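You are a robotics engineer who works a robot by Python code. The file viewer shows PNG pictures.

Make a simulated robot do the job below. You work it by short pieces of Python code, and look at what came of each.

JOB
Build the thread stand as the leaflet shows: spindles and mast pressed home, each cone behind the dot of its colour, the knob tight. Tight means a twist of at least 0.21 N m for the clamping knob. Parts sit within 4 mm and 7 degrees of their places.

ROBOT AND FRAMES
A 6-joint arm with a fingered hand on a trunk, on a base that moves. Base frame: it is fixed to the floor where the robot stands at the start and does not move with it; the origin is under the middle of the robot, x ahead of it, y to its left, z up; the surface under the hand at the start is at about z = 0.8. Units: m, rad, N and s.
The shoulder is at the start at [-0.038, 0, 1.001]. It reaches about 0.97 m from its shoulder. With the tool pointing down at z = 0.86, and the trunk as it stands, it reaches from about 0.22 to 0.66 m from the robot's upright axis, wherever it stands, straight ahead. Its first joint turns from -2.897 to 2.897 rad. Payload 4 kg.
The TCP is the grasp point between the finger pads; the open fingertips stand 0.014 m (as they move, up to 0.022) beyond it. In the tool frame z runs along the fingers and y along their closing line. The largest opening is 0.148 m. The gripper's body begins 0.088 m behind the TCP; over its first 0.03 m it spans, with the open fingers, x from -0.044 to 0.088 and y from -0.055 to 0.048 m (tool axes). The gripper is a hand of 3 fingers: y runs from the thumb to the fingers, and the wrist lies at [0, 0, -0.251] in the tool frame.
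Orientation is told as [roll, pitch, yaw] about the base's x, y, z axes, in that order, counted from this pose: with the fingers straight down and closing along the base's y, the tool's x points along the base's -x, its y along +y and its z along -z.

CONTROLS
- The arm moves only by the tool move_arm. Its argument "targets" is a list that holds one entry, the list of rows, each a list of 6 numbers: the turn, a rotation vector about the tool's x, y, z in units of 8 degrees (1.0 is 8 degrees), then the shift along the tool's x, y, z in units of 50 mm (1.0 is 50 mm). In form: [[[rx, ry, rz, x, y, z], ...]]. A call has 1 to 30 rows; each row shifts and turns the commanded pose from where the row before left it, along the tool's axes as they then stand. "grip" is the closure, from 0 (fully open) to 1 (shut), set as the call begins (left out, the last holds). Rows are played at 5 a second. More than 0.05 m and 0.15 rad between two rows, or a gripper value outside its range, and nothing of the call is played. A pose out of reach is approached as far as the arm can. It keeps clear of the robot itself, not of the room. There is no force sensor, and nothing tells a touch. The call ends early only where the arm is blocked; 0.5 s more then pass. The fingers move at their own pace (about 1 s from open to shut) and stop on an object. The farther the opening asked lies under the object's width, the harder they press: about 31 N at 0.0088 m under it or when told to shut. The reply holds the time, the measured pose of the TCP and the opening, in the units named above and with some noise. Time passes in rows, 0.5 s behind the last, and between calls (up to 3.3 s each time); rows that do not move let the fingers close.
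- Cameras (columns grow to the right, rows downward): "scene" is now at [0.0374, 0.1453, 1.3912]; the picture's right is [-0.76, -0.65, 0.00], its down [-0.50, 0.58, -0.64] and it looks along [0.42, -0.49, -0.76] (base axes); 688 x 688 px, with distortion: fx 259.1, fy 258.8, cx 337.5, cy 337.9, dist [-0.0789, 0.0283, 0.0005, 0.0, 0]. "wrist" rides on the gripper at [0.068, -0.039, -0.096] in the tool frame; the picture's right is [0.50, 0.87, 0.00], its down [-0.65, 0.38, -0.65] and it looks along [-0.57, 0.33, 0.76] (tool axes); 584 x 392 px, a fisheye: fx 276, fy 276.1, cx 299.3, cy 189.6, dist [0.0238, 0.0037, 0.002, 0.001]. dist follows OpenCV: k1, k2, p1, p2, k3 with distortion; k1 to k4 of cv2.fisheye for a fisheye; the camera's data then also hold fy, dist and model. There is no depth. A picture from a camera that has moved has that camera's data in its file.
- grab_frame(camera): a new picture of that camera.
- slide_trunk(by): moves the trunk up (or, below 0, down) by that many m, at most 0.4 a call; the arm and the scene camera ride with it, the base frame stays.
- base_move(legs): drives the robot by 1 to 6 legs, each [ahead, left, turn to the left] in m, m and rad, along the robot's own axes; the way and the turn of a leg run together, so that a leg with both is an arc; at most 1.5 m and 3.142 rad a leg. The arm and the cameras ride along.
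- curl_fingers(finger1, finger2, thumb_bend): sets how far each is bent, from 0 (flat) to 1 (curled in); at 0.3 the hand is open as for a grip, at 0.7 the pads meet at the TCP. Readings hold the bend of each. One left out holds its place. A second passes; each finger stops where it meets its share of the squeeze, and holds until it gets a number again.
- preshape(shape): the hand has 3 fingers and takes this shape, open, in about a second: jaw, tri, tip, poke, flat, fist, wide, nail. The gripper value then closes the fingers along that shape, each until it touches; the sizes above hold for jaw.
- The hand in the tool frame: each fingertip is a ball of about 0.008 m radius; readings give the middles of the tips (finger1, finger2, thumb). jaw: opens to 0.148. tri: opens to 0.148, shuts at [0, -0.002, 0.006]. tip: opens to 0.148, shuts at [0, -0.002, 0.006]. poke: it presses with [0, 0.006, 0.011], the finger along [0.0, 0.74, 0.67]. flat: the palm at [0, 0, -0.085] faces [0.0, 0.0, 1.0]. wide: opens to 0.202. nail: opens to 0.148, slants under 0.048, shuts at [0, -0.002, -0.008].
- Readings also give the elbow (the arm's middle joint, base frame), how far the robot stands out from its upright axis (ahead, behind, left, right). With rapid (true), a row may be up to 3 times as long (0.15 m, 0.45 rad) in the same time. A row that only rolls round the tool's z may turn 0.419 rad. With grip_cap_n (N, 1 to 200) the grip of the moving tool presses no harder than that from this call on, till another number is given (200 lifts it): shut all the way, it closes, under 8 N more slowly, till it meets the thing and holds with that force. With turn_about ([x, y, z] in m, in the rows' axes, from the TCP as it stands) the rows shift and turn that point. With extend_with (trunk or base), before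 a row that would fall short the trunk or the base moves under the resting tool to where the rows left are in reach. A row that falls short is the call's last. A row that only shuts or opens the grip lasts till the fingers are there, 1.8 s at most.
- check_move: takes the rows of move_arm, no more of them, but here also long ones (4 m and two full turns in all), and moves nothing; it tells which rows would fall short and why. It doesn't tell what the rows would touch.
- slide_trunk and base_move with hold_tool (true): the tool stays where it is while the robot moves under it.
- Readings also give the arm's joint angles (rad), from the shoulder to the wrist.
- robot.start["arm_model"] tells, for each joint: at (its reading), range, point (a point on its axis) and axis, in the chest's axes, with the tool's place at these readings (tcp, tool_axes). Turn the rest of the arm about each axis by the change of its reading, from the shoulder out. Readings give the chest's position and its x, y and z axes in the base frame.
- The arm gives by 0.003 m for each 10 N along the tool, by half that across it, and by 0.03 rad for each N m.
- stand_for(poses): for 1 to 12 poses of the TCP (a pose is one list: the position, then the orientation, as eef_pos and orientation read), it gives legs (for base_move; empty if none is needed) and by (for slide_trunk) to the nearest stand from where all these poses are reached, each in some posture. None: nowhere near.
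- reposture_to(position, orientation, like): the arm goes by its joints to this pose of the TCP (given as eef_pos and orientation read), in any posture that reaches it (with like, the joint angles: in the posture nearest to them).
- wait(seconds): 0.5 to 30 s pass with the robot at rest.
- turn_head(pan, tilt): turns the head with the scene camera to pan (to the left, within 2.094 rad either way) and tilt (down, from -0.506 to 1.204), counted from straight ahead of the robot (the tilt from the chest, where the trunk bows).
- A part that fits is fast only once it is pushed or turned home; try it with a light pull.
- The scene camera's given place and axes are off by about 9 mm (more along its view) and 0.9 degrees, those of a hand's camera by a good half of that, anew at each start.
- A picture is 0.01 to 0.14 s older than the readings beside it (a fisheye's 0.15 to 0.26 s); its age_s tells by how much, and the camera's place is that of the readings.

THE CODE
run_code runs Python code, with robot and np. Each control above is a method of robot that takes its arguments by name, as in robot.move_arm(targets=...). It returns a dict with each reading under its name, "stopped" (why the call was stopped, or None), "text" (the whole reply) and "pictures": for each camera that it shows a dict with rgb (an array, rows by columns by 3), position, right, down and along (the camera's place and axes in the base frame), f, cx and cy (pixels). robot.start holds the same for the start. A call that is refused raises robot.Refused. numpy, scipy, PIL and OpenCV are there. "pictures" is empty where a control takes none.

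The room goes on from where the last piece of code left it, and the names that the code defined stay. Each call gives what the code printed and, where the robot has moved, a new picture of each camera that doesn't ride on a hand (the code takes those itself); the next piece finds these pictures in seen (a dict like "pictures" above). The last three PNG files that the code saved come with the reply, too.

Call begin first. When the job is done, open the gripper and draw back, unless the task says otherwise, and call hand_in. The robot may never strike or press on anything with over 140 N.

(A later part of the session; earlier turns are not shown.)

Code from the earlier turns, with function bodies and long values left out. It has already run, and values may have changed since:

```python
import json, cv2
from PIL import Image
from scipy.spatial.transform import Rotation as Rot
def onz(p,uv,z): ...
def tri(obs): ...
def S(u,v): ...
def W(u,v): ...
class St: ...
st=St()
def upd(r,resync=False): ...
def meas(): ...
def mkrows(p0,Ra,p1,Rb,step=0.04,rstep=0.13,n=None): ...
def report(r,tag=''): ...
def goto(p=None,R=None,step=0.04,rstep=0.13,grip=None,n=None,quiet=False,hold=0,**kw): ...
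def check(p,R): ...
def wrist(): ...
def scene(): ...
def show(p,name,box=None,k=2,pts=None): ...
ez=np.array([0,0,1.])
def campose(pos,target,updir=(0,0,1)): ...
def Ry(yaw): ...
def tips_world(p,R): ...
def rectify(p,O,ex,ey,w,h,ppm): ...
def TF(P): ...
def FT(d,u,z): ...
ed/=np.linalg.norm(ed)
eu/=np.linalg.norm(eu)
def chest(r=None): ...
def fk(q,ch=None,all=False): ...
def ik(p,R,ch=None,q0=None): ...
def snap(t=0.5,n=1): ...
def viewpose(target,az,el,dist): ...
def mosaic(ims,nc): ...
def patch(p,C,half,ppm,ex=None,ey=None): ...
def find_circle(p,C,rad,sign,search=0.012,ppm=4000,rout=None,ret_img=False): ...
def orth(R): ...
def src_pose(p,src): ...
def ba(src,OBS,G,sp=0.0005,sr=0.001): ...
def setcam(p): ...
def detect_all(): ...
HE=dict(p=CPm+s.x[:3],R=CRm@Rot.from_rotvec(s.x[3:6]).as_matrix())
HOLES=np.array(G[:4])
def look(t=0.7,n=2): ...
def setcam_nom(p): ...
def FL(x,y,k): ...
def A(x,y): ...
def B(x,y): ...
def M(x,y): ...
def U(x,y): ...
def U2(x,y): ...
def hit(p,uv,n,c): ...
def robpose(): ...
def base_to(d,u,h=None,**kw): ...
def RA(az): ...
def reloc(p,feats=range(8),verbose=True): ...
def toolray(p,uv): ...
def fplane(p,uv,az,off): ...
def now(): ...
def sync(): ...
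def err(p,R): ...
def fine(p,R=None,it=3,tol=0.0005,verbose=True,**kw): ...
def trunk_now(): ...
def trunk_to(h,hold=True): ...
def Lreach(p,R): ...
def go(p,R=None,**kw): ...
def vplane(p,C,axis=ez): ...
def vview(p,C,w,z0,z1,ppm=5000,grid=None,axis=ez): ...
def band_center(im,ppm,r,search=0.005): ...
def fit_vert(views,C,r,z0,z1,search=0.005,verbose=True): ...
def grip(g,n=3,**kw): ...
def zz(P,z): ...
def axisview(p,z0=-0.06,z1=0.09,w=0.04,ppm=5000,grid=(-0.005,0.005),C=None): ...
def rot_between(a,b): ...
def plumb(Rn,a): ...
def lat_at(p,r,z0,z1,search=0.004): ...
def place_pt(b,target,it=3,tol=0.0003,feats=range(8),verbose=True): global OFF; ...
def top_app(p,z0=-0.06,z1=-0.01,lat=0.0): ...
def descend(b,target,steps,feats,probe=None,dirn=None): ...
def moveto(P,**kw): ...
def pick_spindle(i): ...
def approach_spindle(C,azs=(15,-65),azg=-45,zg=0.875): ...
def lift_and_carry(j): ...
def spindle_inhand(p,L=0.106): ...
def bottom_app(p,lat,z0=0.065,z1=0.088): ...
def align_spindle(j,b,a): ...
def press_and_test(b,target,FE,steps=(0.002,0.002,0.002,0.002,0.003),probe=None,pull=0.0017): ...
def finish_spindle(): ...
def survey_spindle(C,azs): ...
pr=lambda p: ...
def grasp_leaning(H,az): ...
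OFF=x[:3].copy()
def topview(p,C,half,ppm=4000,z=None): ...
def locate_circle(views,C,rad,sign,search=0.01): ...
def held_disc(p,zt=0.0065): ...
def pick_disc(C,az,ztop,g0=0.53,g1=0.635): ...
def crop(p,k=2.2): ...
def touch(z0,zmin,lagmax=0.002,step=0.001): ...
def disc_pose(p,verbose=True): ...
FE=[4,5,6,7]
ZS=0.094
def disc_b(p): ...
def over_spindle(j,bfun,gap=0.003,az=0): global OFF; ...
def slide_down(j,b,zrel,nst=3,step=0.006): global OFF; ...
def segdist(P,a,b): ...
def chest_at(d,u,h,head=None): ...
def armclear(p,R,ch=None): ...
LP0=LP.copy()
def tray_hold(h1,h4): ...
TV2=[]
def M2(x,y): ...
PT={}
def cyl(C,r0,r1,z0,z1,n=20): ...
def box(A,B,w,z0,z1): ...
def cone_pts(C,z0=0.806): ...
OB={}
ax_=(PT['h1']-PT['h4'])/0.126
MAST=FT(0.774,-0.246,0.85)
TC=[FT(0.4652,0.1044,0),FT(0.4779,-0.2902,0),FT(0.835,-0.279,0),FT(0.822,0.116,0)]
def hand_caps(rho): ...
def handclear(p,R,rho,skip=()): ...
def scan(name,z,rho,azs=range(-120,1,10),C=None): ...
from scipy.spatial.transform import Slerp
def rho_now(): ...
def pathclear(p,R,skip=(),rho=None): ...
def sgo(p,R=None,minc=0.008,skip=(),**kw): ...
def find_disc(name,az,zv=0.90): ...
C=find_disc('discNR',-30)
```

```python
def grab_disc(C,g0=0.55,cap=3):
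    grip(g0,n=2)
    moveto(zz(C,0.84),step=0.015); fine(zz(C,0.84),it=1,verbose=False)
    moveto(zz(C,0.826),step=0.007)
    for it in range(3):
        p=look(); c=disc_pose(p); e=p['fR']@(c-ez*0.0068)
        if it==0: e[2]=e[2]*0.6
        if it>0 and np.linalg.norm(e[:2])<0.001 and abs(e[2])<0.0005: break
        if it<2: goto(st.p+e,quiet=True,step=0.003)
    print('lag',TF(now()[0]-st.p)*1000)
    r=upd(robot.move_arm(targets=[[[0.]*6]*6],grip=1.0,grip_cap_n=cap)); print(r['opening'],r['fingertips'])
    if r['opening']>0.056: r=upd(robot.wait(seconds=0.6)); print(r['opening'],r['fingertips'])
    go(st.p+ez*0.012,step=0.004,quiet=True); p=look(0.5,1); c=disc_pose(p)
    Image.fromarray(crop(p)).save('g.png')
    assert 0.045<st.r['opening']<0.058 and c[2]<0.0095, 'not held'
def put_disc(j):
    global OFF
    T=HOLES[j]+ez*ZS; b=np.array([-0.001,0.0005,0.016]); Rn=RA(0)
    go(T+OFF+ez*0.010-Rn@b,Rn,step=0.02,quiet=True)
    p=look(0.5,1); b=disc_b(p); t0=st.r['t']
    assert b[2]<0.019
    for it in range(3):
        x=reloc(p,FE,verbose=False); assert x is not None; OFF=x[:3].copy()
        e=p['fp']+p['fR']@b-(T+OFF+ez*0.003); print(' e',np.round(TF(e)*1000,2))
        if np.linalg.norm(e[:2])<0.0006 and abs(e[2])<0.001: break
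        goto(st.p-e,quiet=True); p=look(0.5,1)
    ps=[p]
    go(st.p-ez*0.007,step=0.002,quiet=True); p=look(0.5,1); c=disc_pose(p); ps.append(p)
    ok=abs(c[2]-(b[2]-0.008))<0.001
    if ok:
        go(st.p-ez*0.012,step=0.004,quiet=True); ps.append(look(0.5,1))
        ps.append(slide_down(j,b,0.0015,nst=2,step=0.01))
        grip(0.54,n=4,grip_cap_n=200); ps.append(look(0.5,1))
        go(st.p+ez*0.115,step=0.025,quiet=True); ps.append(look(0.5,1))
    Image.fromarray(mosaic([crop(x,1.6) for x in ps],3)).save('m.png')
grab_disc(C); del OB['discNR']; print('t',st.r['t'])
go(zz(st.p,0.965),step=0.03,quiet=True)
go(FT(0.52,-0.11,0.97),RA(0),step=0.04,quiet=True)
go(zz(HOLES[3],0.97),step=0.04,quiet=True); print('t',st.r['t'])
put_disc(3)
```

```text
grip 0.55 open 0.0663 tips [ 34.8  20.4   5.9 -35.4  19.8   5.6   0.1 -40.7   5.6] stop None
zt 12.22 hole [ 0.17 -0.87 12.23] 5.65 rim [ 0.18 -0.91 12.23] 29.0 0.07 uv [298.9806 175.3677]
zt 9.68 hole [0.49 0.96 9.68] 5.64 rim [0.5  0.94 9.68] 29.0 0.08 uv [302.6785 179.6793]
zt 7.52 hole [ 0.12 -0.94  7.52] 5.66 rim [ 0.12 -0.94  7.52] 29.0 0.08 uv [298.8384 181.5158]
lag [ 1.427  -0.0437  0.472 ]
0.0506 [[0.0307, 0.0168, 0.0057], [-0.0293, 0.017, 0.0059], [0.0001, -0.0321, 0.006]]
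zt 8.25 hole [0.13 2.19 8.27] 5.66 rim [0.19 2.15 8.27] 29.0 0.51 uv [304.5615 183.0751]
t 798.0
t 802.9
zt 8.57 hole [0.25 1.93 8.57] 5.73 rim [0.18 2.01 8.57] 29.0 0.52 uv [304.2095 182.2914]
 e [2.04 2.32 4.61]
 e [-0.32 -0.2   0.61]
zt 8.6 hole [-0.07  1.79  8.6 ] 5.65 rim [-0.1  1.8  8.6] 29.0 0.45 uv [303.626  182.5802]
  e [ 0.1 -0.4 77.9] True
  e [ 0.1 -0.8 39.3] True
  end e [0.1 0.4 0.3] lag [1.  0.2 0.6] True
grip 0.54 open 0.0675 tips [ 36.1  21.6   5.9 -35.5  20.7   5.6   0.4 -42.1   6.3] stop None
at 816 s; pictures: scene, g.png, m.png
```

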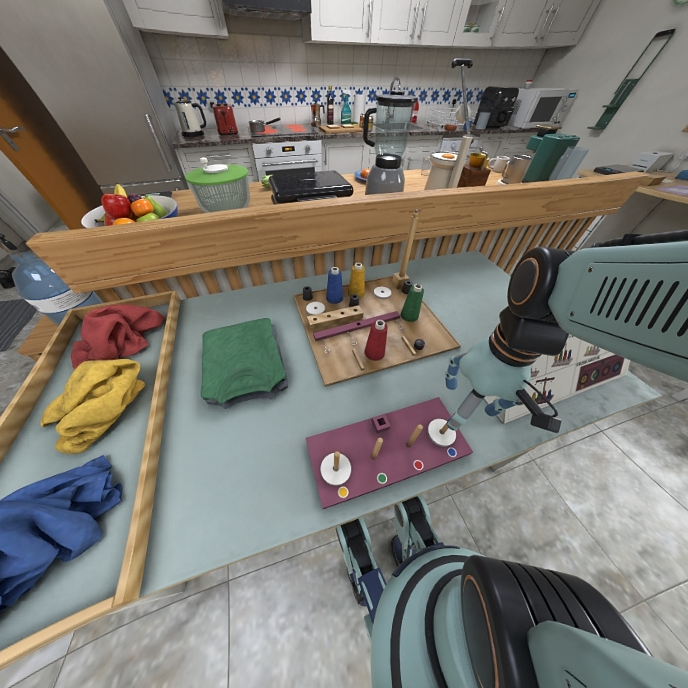

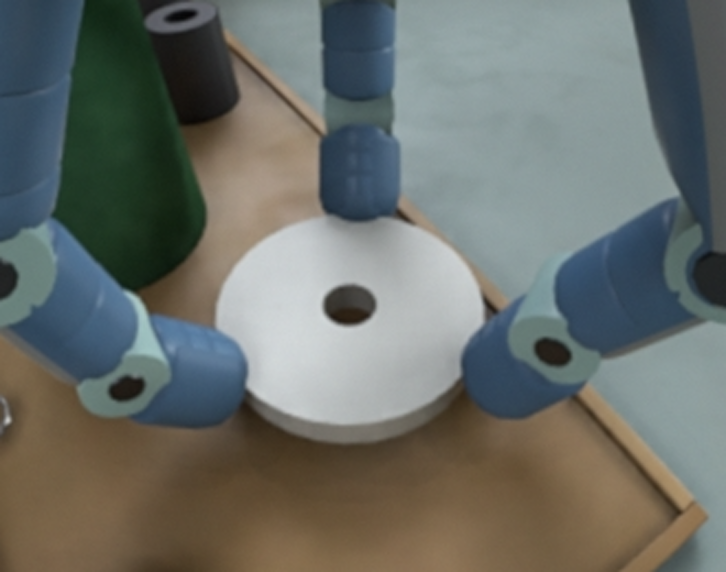

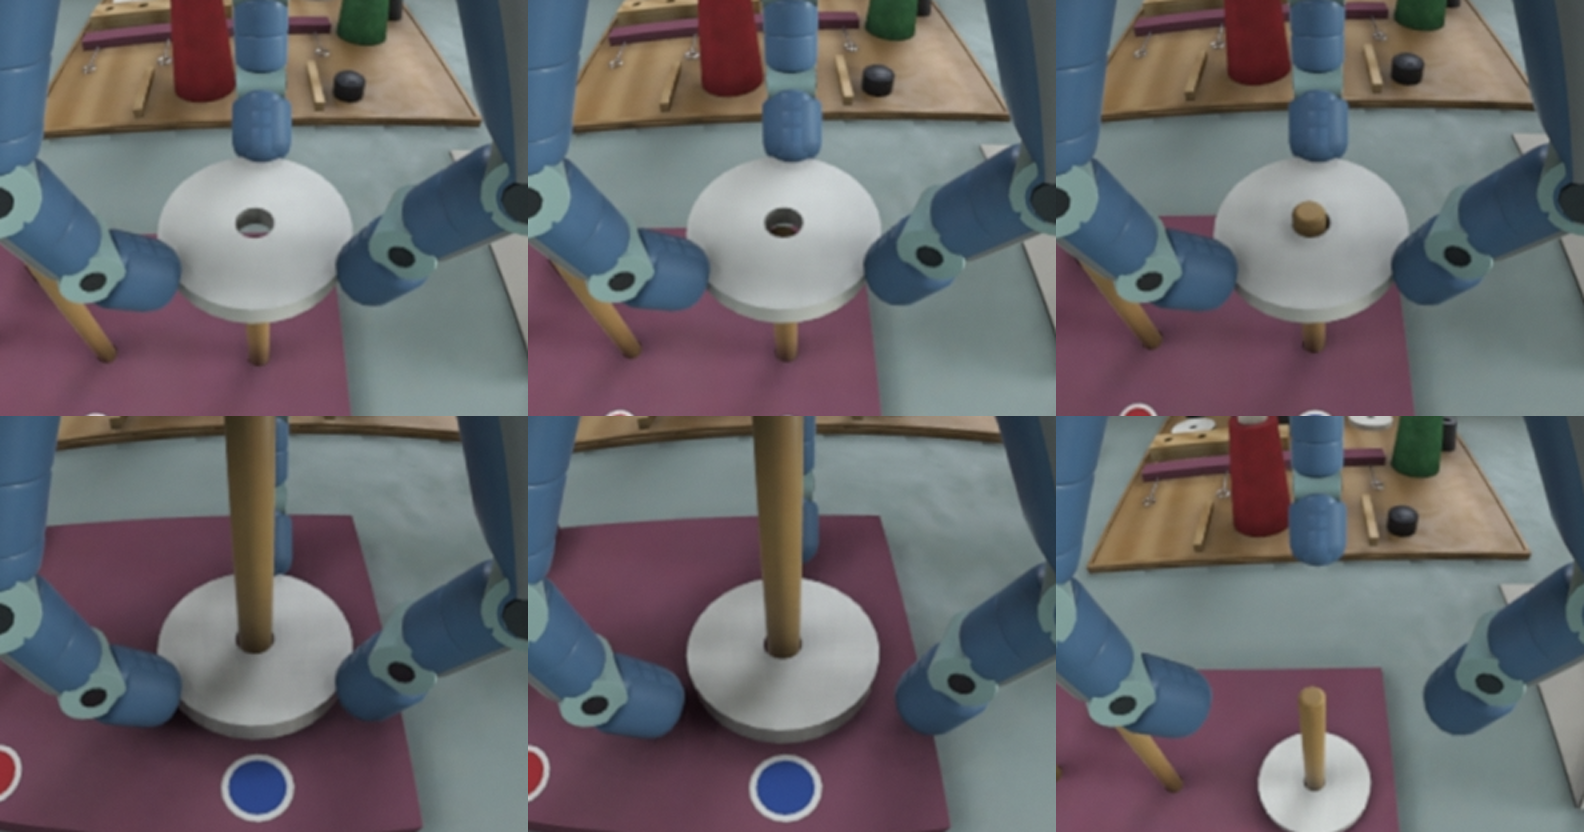

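```python
sgo(FT(0.36,0.0,1.0),RA(0))
base_to(0.11,0.0)
sgo(FT(0.62,0.07,0.98),RA(-10))
C=find_disc('discFL',-10)
p=look()
o=find_circle(p,zz(PT['hFL'],0.843),0.0128,-1,search=0.006); o2=find_circle(p,zz(PT['hFL'],0.843),0.0055,-1,search=0.006); print('hFL',TF(o['P']),o['rms'],TF(o2['P']),o2['rms'])
Image.fromarray(np.hstack([topview(p,zz(C,0.826),0.08,ppm=4500)])).save('m.png')
```

```text
base (array([ 0.1159, -0.0042]), -0.404) stop None t 818.8 tcp [ 0.4257 -0.006   0.9996]
grip 0.52 open 0.0704 tips [ 37.7  21.9   5.8 -37.   21.2   5.8  -0.1 -43.5   5.8] stop None
[0.7321 0.0619 0.814 ] 0.028823122522680412 7.190957414266439e-05
hFL [0.7954 0.0729 0.843 ] 0.00048024660629530897 [0.7956 0.0728 0.843 ] 9.193321960549719e-05
at 825 s; pictures: scene, t.png, m.png
```

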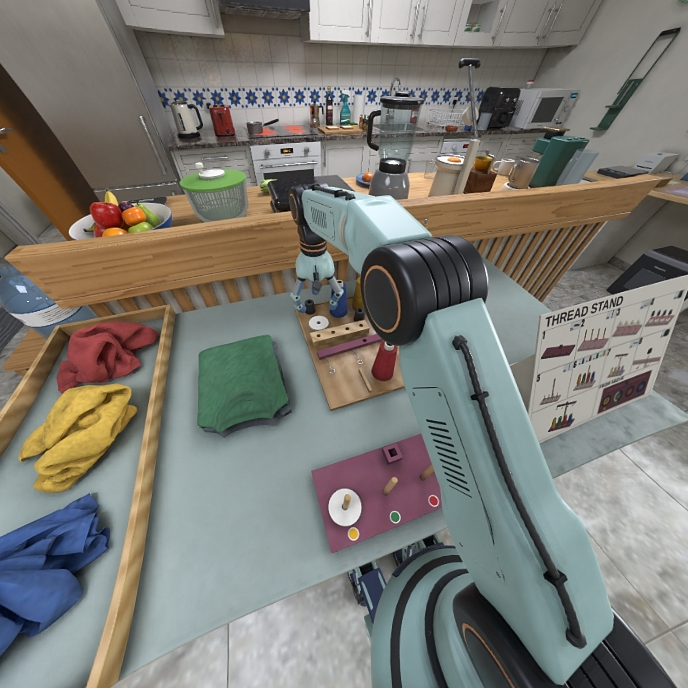

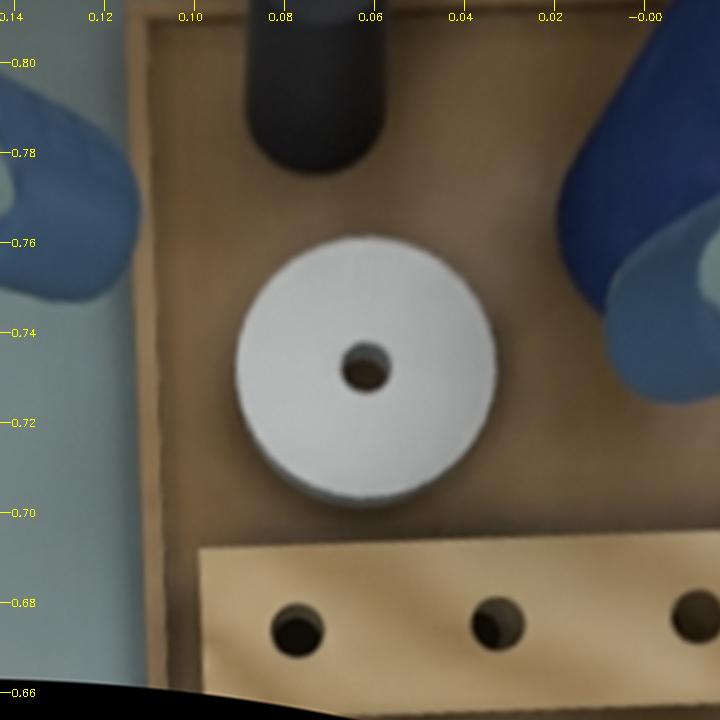

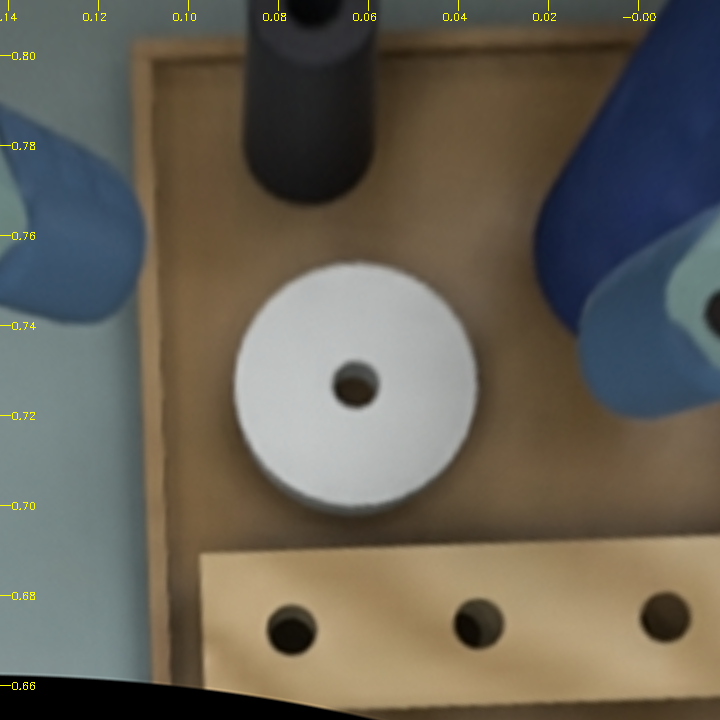

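```python
PT['hFL']=FT(0.7956,0.0728,0.843); OB['hFL']=cyl(PT['hFL'],0.016,0.013,0.806,0.843)
scan('hFL',0.836,0.027,range(-60,61,10))
def tilt(R,deg,azd=0):
    """lean the tool so that the wrist moves back toward the robot (tool points outward along azimuth azd)"""
    v=ed*np.cos(np.radians(azd))+eu*np.sin(np.radians(azd))
    return Rot.from_rotvec(np.cross(v,ez)*np.radians(deg)).as_matrix()@R
print(TF(tilt(RA(0),10)[:,2]))
for s_ in [(0.116,0.0,-0.03),(0.125,0.04,-0.04)]:
    for t_ in (0,4,7):
        print(s_,t_,[armclear(zz(PT['hFL'],z_),tilt(RA(20),t_),chest_at(*s_))[0] for z_ in (0.836,0.875)])
```

```text
hFL [(-60, 0.0086, 'discFL'), (-50, 0.0084, 'discFL'), (-40, 0.0088, 'discFL'), (-30, 0.0097, 'discFL'), (-20, 0.0116, 'discFL'), (-10, 0.0094, 'blue'), (0, 0.0023, 'blue'), (10, -0.0014, 'blue'), (20, -0.0009, 'blue'), (30, 0.0039, 'blue'), (40, 0.0106, 'blue'), (50, 0.0053, 'blue'), (60, -0.0047, 'blue')]
[ 0.1736 -0.     -0.9848]
(0.116, 0.0, -0.03) 0 ['L 0.724 e 0.0029 clear 0.037', 'L 0.724 e 0.0075 clear 0.046']
(0.116, 0.0, -0.03) 4 ['L 0.711 e 0.0000 clear 0.065', 'L 0.719 e 0.0000 clear 0.063']
(0.116, 0.0, -0.03) 7 ['L 0.698 e 0.0000 clear 0.076', 'L 0.706 e 0.0000 clear 0.078']
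(0.125, 0.04, -0.04) 0 ['L 0.718 e 0.0000 clear 0.041', 'L 0.724 e 0.0009 clear 0.030']
(0.125, 0.04, -0.04) 4 ['L 0.700 e 0.0000 clear 0.060', 'L 0.708 e 0.0000 clear 0.061']
(0.125, 0.04, -0.04) 7 ['L 0.687 e 0.0000 clear 0.068', 'L 0.695 e 0.0000 clear 0.071']
at 825 s; pictures: none, as the robot has not moved
```

```python
R5=tilt(RA(-20),5); C=PT['hFL']
grip(0.73,n=2)
sgo(zz(C,0.875)-ed*0.003,R5,skip=('hFL',),minc=0.004); fine(zz(C,0.875),it=1)
p=look(); o2=find_circle(p,zz(C,0.843),0.0055,-1,search=0.005); print(TF(o2['P']),o2['rms'],o2['r']); C=o2['P']
P=zz(C,0.829)-R5[:,2]*0.006
moveto(P,step=0.01); fine(P,it=1); p0=look()
grip(1.0,n=6,grip_cap_n=6); p1=look()
go(st.p+ez*0.015,step=0.005,quiet=True); p2=look(); print(st.r['opening'],st.r['fingertips'])
Image.fromarray(mosaic([crop(x,1.6) for x in (p,p0,p1,p2)],2)).save('m.png')
```

```text
grip 0.73 open 0.038 tips [ 23.2  13.7   6.5 -24.1  14.1   5.7  -0.3 -28.    6.5] stop None
fine it 0 err [-0.72  0.68 -1.55] [ 0.      0.0021 -0.0021]
[0.7962 0.0735 0.843 ] 6.741992958667578e-05 0.005818771401667681
fine it 0 err [ 0.73 -1.02 -0.16] [ 0.0002 -0.0008 -0.0023]
grip 1.0 open 0.0242 tips [ 16.    8.8   5.9 -17.2  10.2   5.5  -0.5 -18.9   6.2] stop None
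0.0242 [[0.016, 0.0088, 0.0059], [-0.0191, 0.0098, 0.0049], [-0.0005, -0.0189, 0.0062]]
at 835 s; pictures: scene, m.png
```

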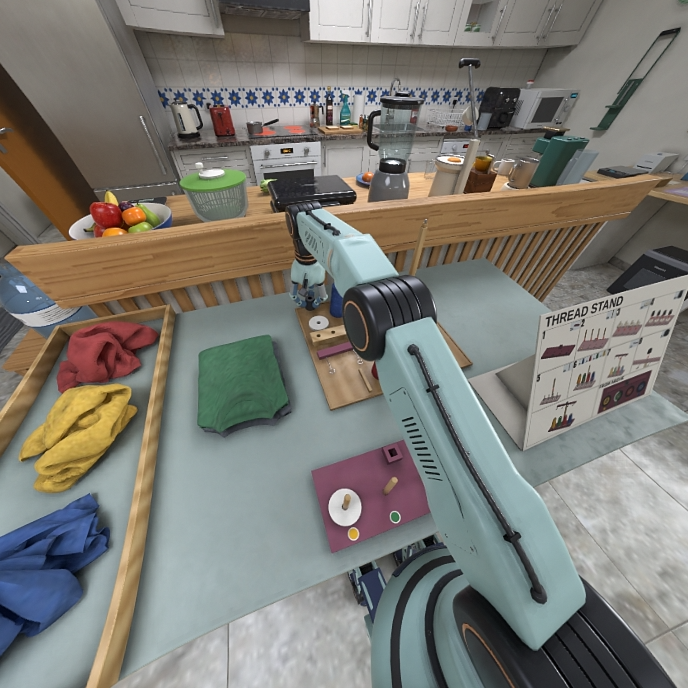

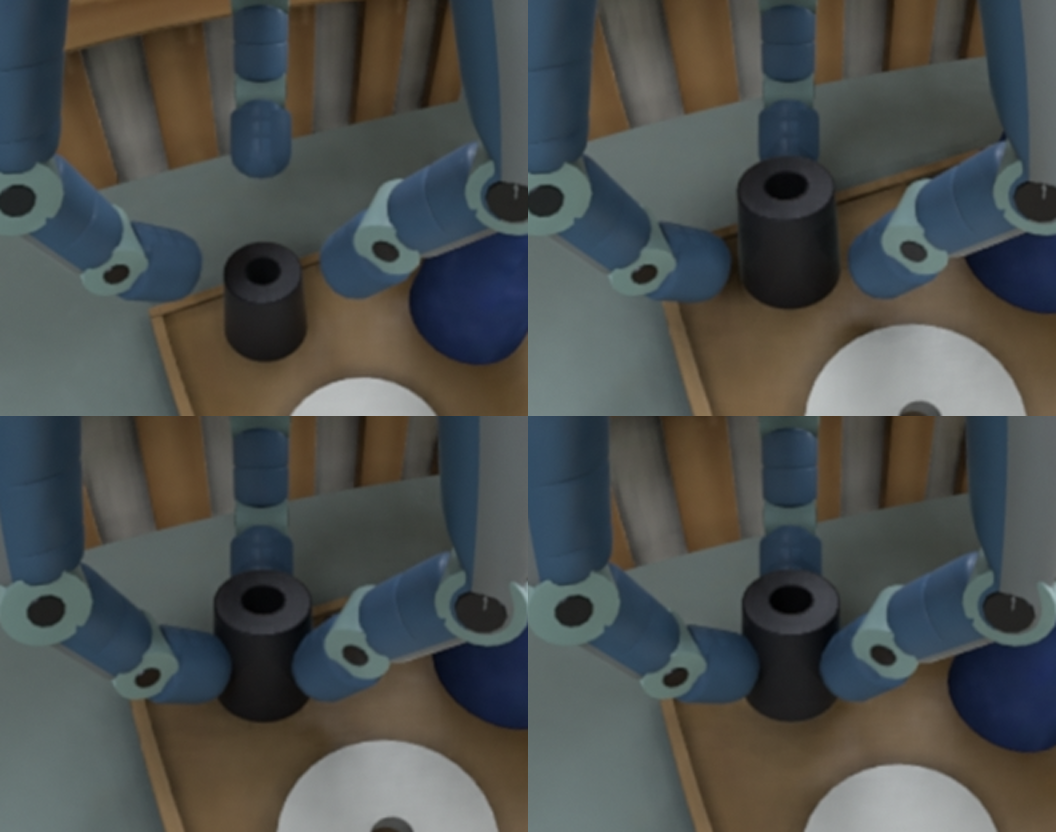

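```python
del OB['hFL']
zgr=p1['fp'][2]
sgo(FT(0.76,0.075,0.875),step=0.02,minc=0.002)
sgo(FT(0.512,0.058,0.875),step=0.03)
moveto(zz(now()[0],zgr+0.006),step=0.01); moveto(zz(now()[0],zgr),step=0.003); p0=look()
grip(0.73,n=3); p1=look(); PT['hFL']=zz(now()[0]+R5[:,2]*0.006,0.843)
go(st.p+ez*0.05,step=0.012,quiet=True); p2=look()
OB['hFL']=cyl(PT['hFL'],0.016,0.013,0.806,0.843)
Image.fromarray(mosaic([crop(x,1.6) for x in (p0,p1,p2)],3)).save('m.png')
OB['discFL']=cyl(PT['discFL'],0.029,0.029,0.809,0.814,40)
scan('discFL',0.8205,0.039,range(-15,16,5))
sgo(FT(0.62,0.07,0.97),RA(0))
C=find_disc('discFL',0)
```

```text
grip 0.73 open 0.0401 tips [ 23.6  13.8   5.8 -24.5  14.4   5.9   0.1 -27.7   6.1] stop None
discFL [(-15, -0.0057, 'rack'), (-10, -0.0029, 'rack'), (-5, 0.0001, 'rack'), (0, 0.0034, 'rack'), (5, 0.0033, 'rack'), (10, -0.0002, 'rack'), (15, -0.0032, 'rack')]
grip 0.52 open 0.0709 tips [ 37.2  21.9   6.  -37.1  21.7   6.3   0.1 -43.1   6.2] stop None
[0.7323 0.0623 0.814 ] 0.028749696045122917 8.128349738709026e-05
at 850 s; pictures: scene, m.png, t.png
```

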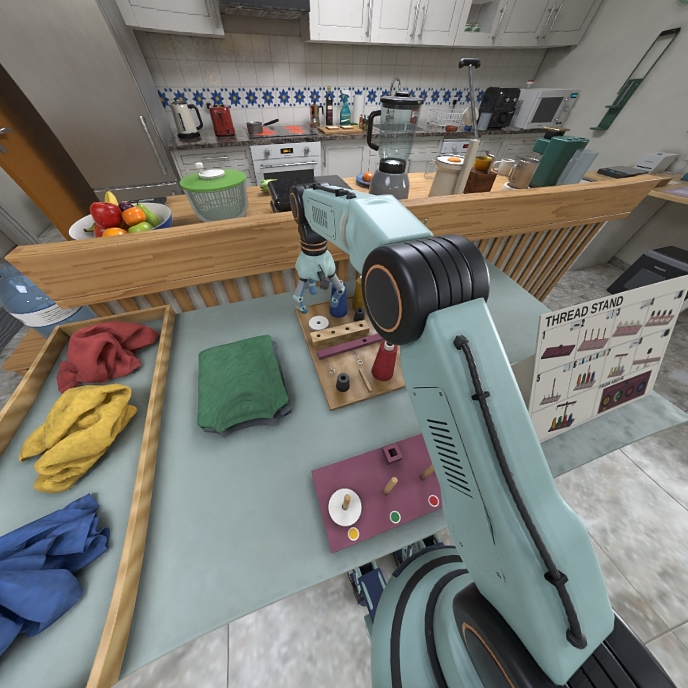

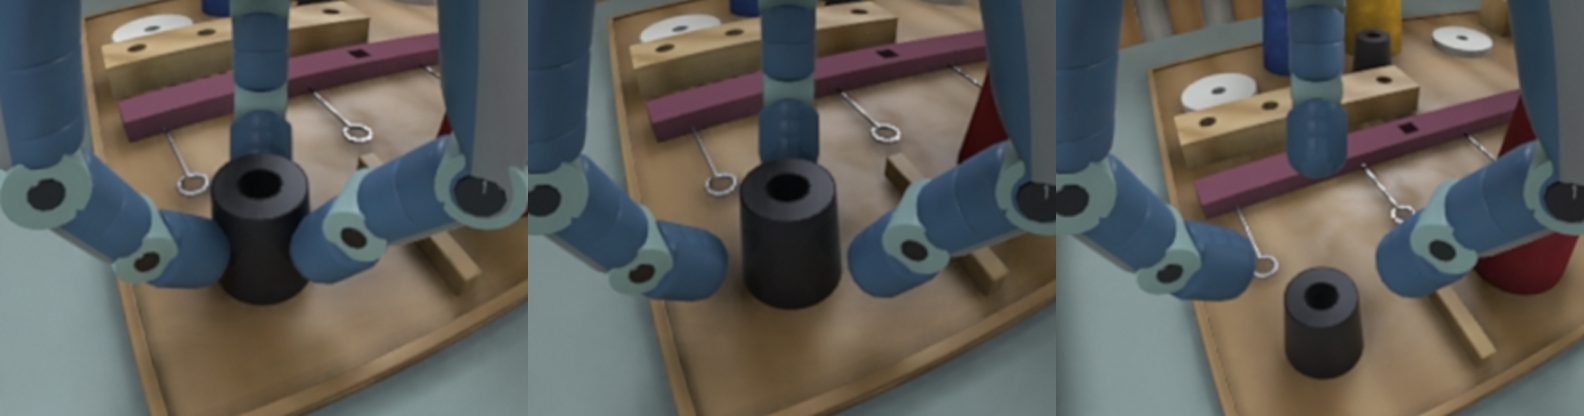

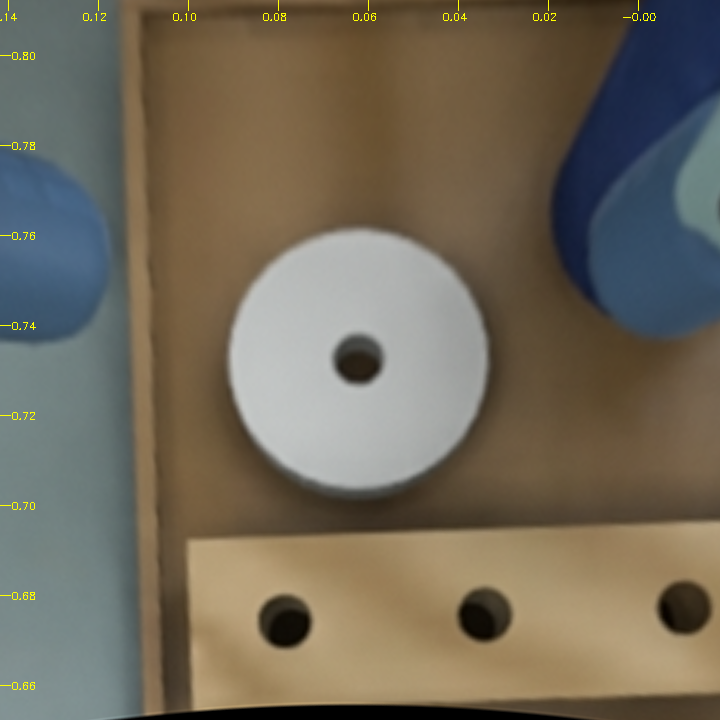

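```python
go(st.p,RA(2),quiet=True)
grab_disc(C,g0=0.565); del OB['discFL']; print('t',st.r['t'])
go(st.p+ez*0.04,step=0.02,quiet=True)
go(FT(0.62,0.07,0.96),RA(0),step=0.035,quiet=True)
go(FT(0.37,0.057,0.97),step=0.045,quiet=True)
base_to(0.015,0.0); print('t',st.r['t'])
put_disc(1)
```

```text
grip 0.565 open 0.0657 tips [ 34.6  20.3   5.4 -34.3  19.7   6.    0.3 -39.7   6. ] stop None
zt 13.12 hole [ 3.51 -2.66  8.06] 5.38 rim [ 3.54 -2.64  8.06] 27.62 0.07 uv [299.2521 174.3867]
zt 12.76 hole [-2.95  1.94 12.76] 5.65 rim [-2.91  1.98 12.76] 29.0 0.07 uv [300.763  181.2934]
zt 7.1 hole [-0.72  0.11  7.1 ] 5.65 rim [-0.73  0.11  7.1 ] 29.0 0.08 uv [299.8835 184.1692]
lag [-0.1189  0.5597  0.1391]
0.0512 [[0.0313, 0.0171, 0.0057], [-0.0288, 0.017, 0.0054], [0.0002, -0.0331, 0.0056]]
zt 8.15 hole [ 0.48 -0.13  8.14] 5.64 rim [ 0.55 -0.12  8.14] 29.0 0.45 uv [300.7    180.8446]
t 862.1
base (array([0.0177, 0.0015]), -0.389) stop None t 868.1 tcp [0.2685 0.0625 0.9717]
t 868.1
zt 8.52 hole [ 0.4  -0.13  8.51] 5.73 rim [0.36 0.07 8.51] 29.0 0.47 uv [300.612  180.4633]
 e [-1.25  0.64  8.6 ]
 e [ 0.7   0.03 -1.43]
 e [ 0.91  0.1  -0.62]
zt 7.16 hole [ 1.5  -0.74  7.17] 5.68 rim [ 1.41 -0.66  7.17] 29.0 0.5 uv [300.6905 180.1741]
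at 875 s; pictures: scene, g.png, m.png
```

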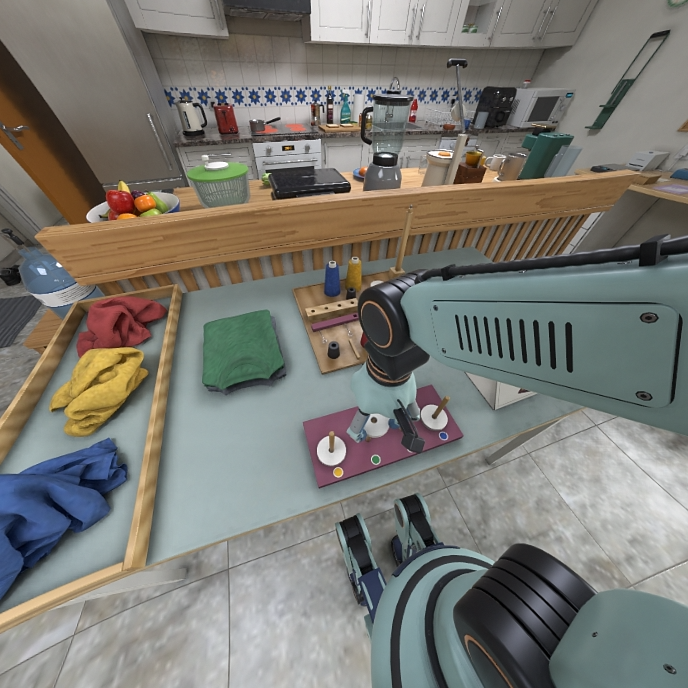

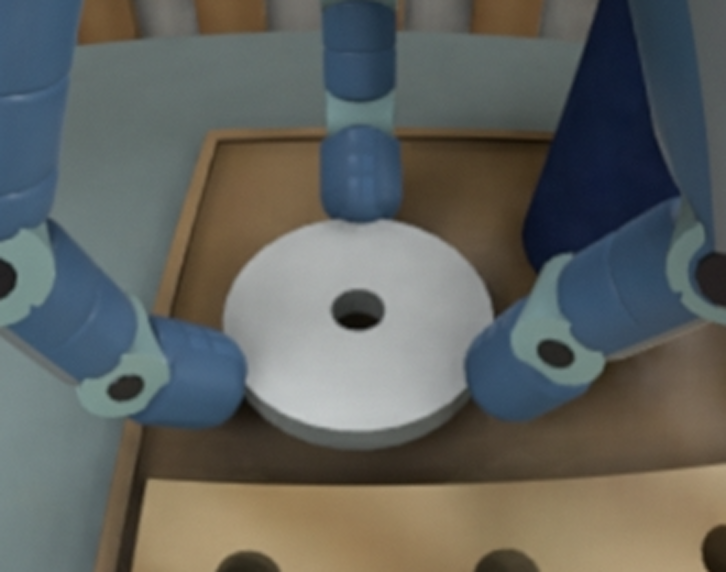

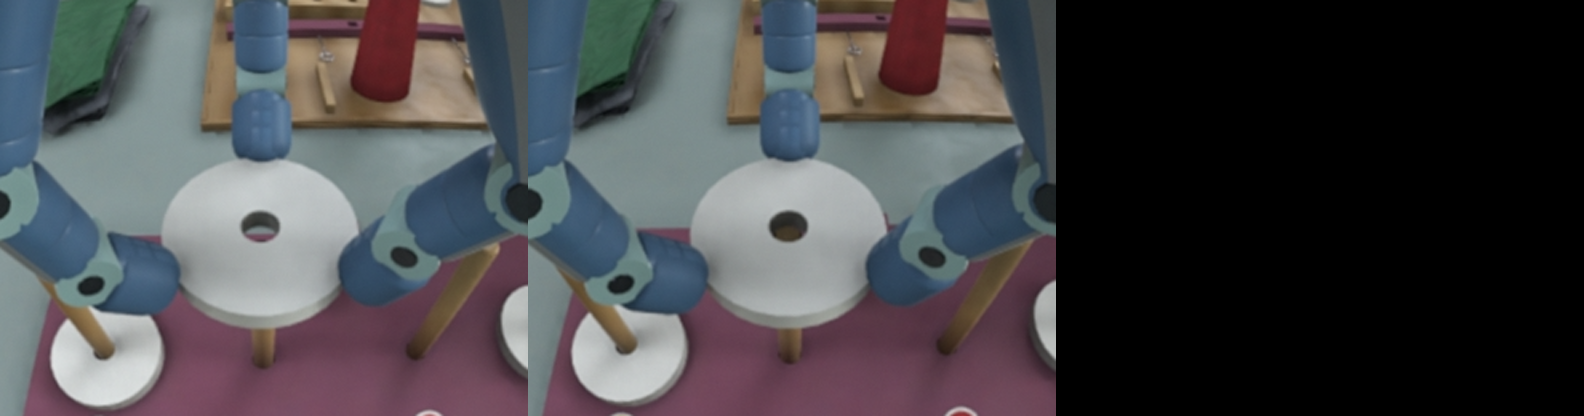

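```python
j=1; p=look(0.5,1); b=disc_b(p); x=reloc(p,FE); OFF=x[:3].copy()
e=p['fp']+p['fR']@b-(HOLES[j]+ez*ZS+OFF); print(TF(e)*1000)
ps=[p]+descend(b,HOLES[j]+ez*ZS,[0.002,0.003],FE,lambda p:np.round(disc_pose(p,False)*1000,1))
Image.fromarray(np.hstack([cv2.resize(x['rgb'][::-1,::-1][165:255,240:330],None,fx=6,fy=6,interpolation=cv2.INTER_CUBIC) for x in ps])).save('m.png')
```

```text
zt 7.22 hole [ 1.46 -0.71  7.22] 5.68 rim [ 1.38 -0.64  7.22] 29.0 0.51 uv [300.6911 180.175 ]
reloc [4, 5, 6, 7] d,u,z mm [-0.24  0.96 -0.06] yaw 0.0003 px 0.03
[-0.9629 -0.2572 -2.6229]
cmd z 0.921 lag mm [ 1.9  0.6 -0.2] tip [-1.1 -0.3 -4.6] eefz 0.9214 tips z [0.0054, 0.0062, 0.0056] [ 0.8 -0.2  8.4] 
cmd z 0.918 lag mm [1.6 0.9 0.2] tip [-2.2  0.1 -7.6] eefz 0.9177 tips z [0.0054, 0.0062, 0.0056] [ 0.6 -0.1  8.4]
at 878 s; pictures: scene, m.png
```

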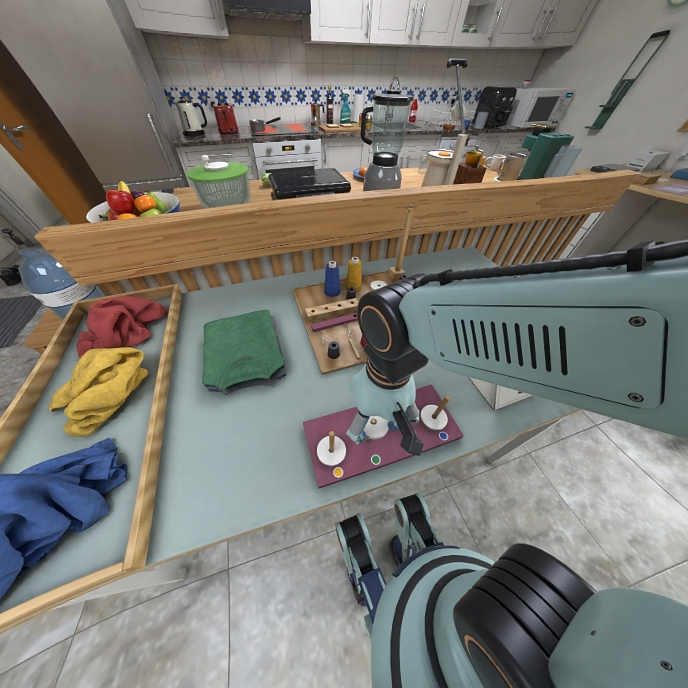

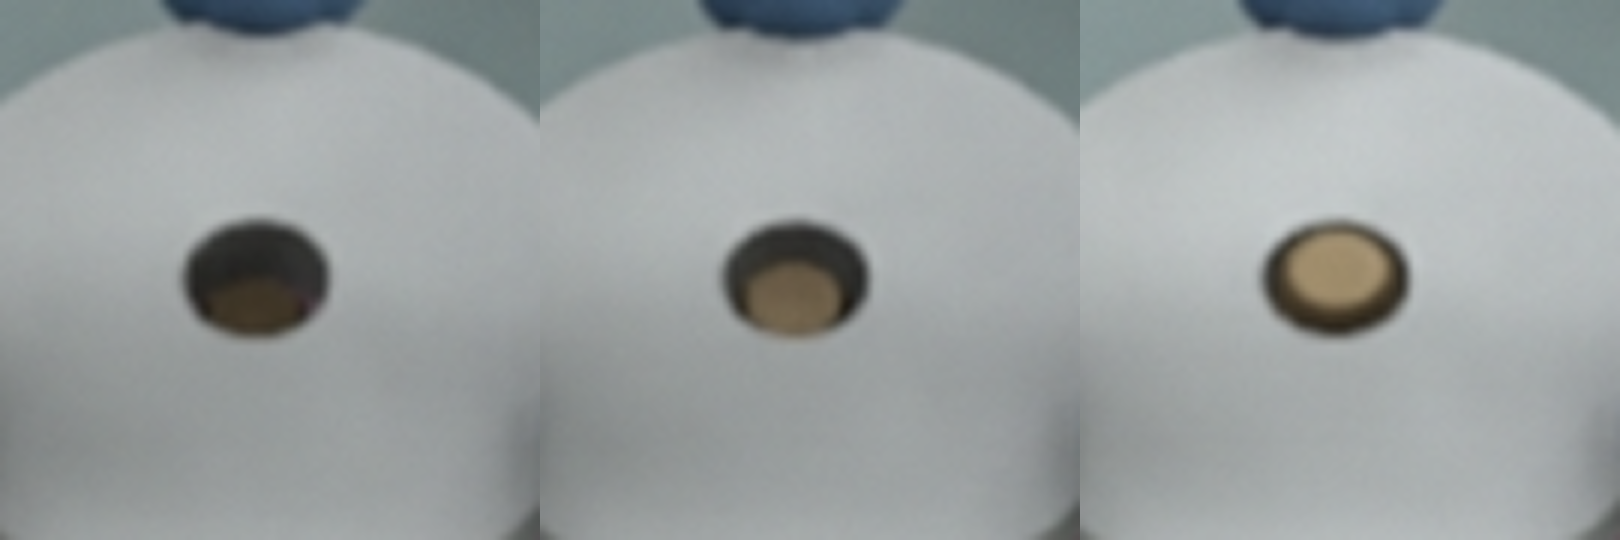

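```python
b=np.array([0.0006,-0.0001,0.0164])
ps=[slide_down(j,b,0.0015,nst=2,step=0.01)]
grip(0.54,n=4,grip_cap_n=200); ps.append(look(0.5,1))
go(st.p+ez*0.115,step=0.025,quiet=True); ps.append(look(0.5,1))
Image.fromarray(mosaic([crop(x,1.6) for x in ps],3)).save('m.png')
sgo(FT(0.36,-0.03,1.0),RA(0))
base_to(0.11,-0.05)
sgo(FT(0.66,-0.13,0.98),RA(-20)); pA=look()
sgo(FT(0.70,-0.13,0.96),RA(-45)); pB=look()
o=find_circle(pB,zz(PT['discFR'],0.814),0.029,1); print(TF(o['P']),o['r']); PT['discFR']=o['P']
sgo(FT(0.62,-0.21,1.0),RA(-10)); pC=look()
Image.fromarray(np.hstack([vview(x,MAST,0.09,0.80,1.09,3000,[-0.008,0.008]) for x in (pA,pB,pC,TV2[1],TV2[2])])).save('t.png')
show(pB['rgb'][::-1,::-1],'w.png')
```

```text
e [-1.1  0.2 83.7] True
  e [ 0.   0.1 41.5] True
  end e [-0.5  0.7 -0.2] lag [ 0.9  1.7 -0.7] True
grip 0.54 open 0.0672 tips [ 35.2  20.9   6.1 -37.2  20.4   6.9   0.2 -41.9   6.7] stop None
base (array([ 0.1108, -0.0499]), -0.402) stop None t 888.7 tcp [ 0.4562 -0.0861  0.9992]
[ 0.7509 -0.1712  0.814 ] 0.02892572959230911
at 895 s; pictures: scene, m.png, t.png, w.png
```

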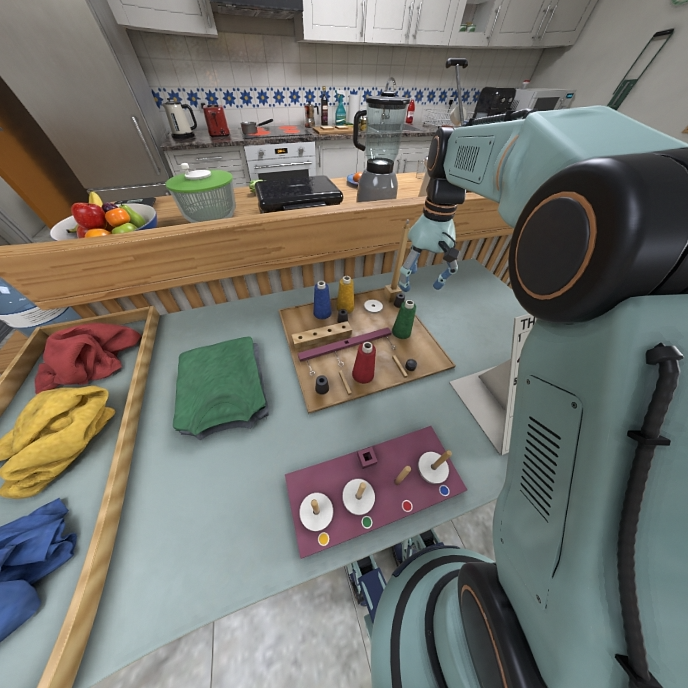

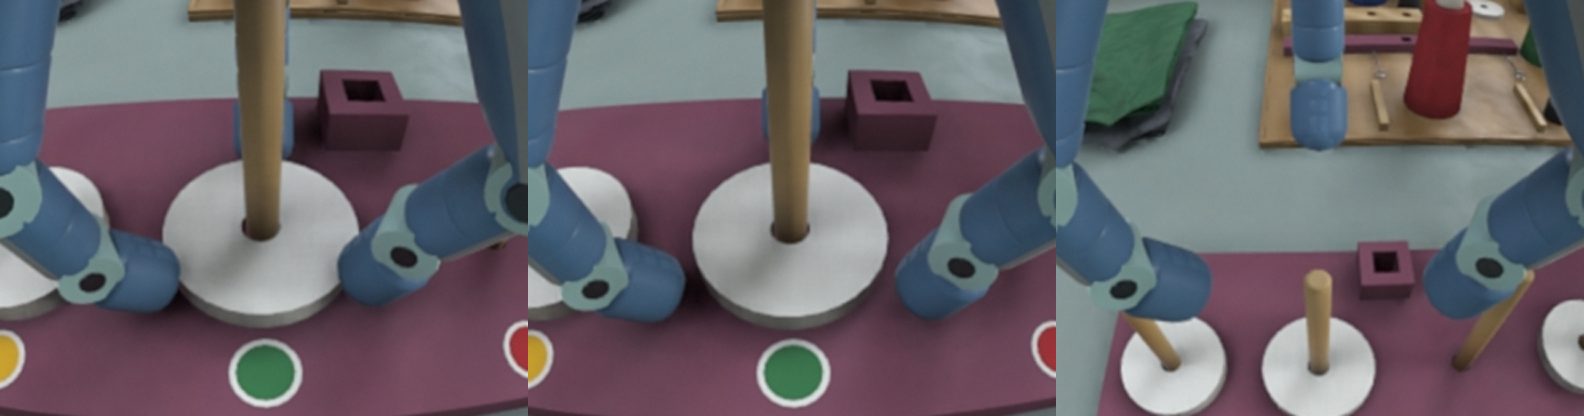

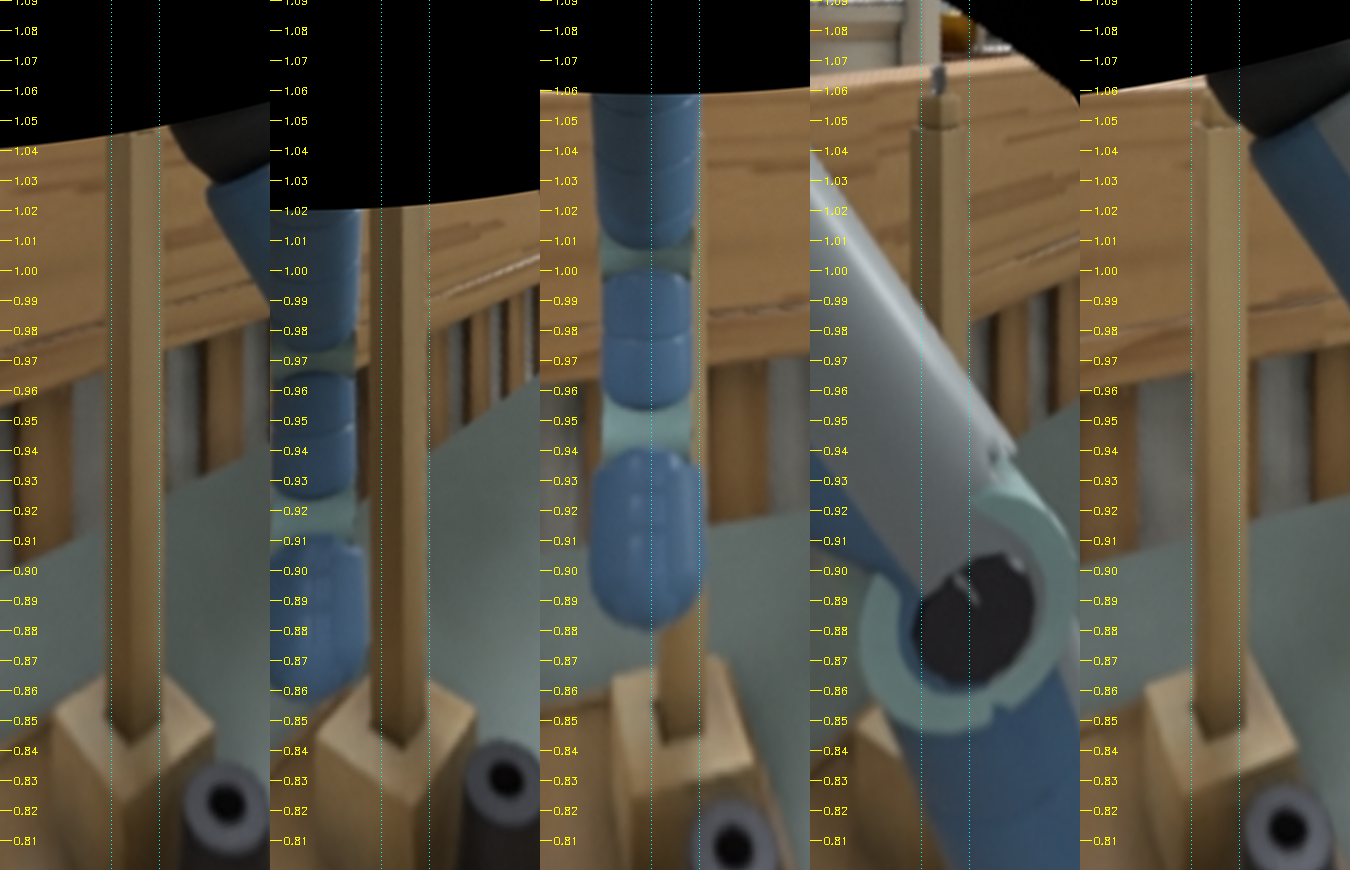

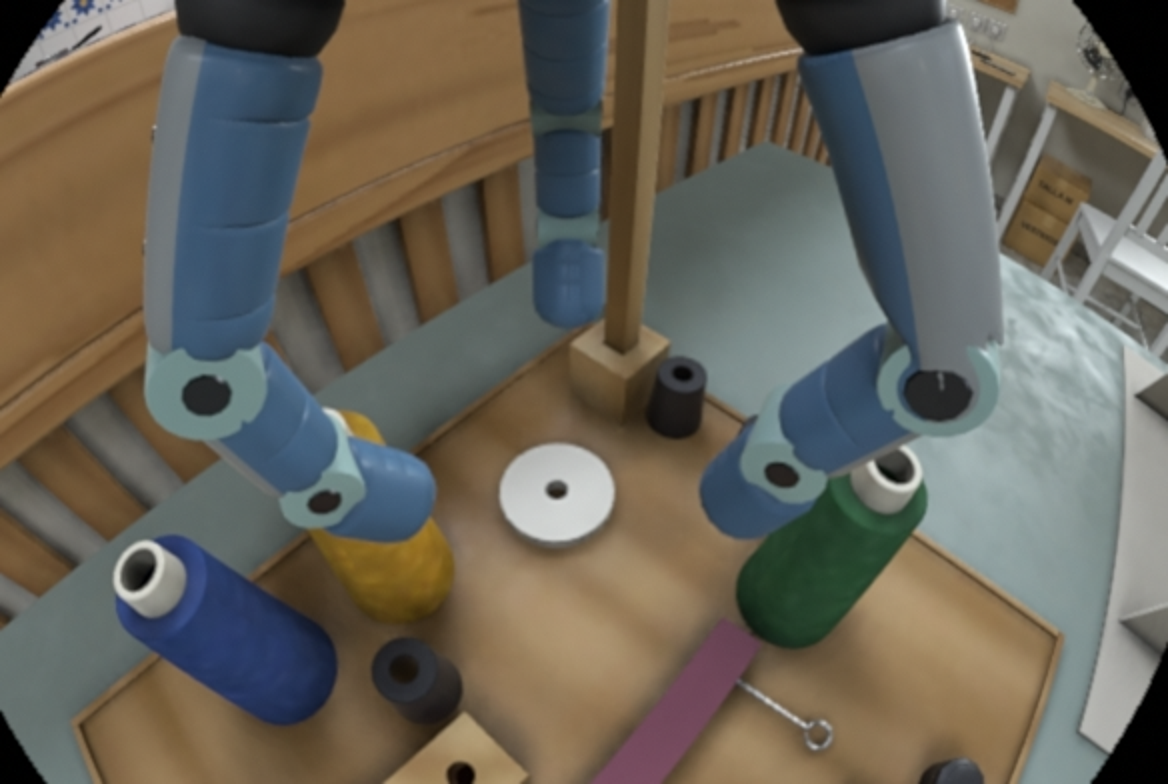

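```python
sgo(FT(0.50,-0.02,1.02),RA(-12))
s_=scene(); t_,R_=now()
ax_=ed*0+ (now()[0]-chest()[0]); ax_[2]=0; ax_/=np.linalg.norm(ax_); rt_=np.cross(ax_,ez)
im=rectify(s_,t_+ez*0.33-rt_*0.12,rt_,-ez,0.24,0.36,2500).copy()
for x in (-0.06,-0.04,0,0.04,0.06): im[::5,int((0.12+x)*2500)]=(255,255,0)
for z_ in (0.1,0.15,0.2,0.25): im[int((0.33-z_)*2500),::5]=(255,255,0)
Image.fromarray(im).save('m.png')
MAST=fit_vert([pA,pB],MAST,0.0095,0.90,1.0,search=0.006)
```

```text
offs [ 0.  -2.2] res [0. 0.] -> [ 0.7805 -0.2509  0.85  ]
at 897 s; pictures: scene, m.png
```

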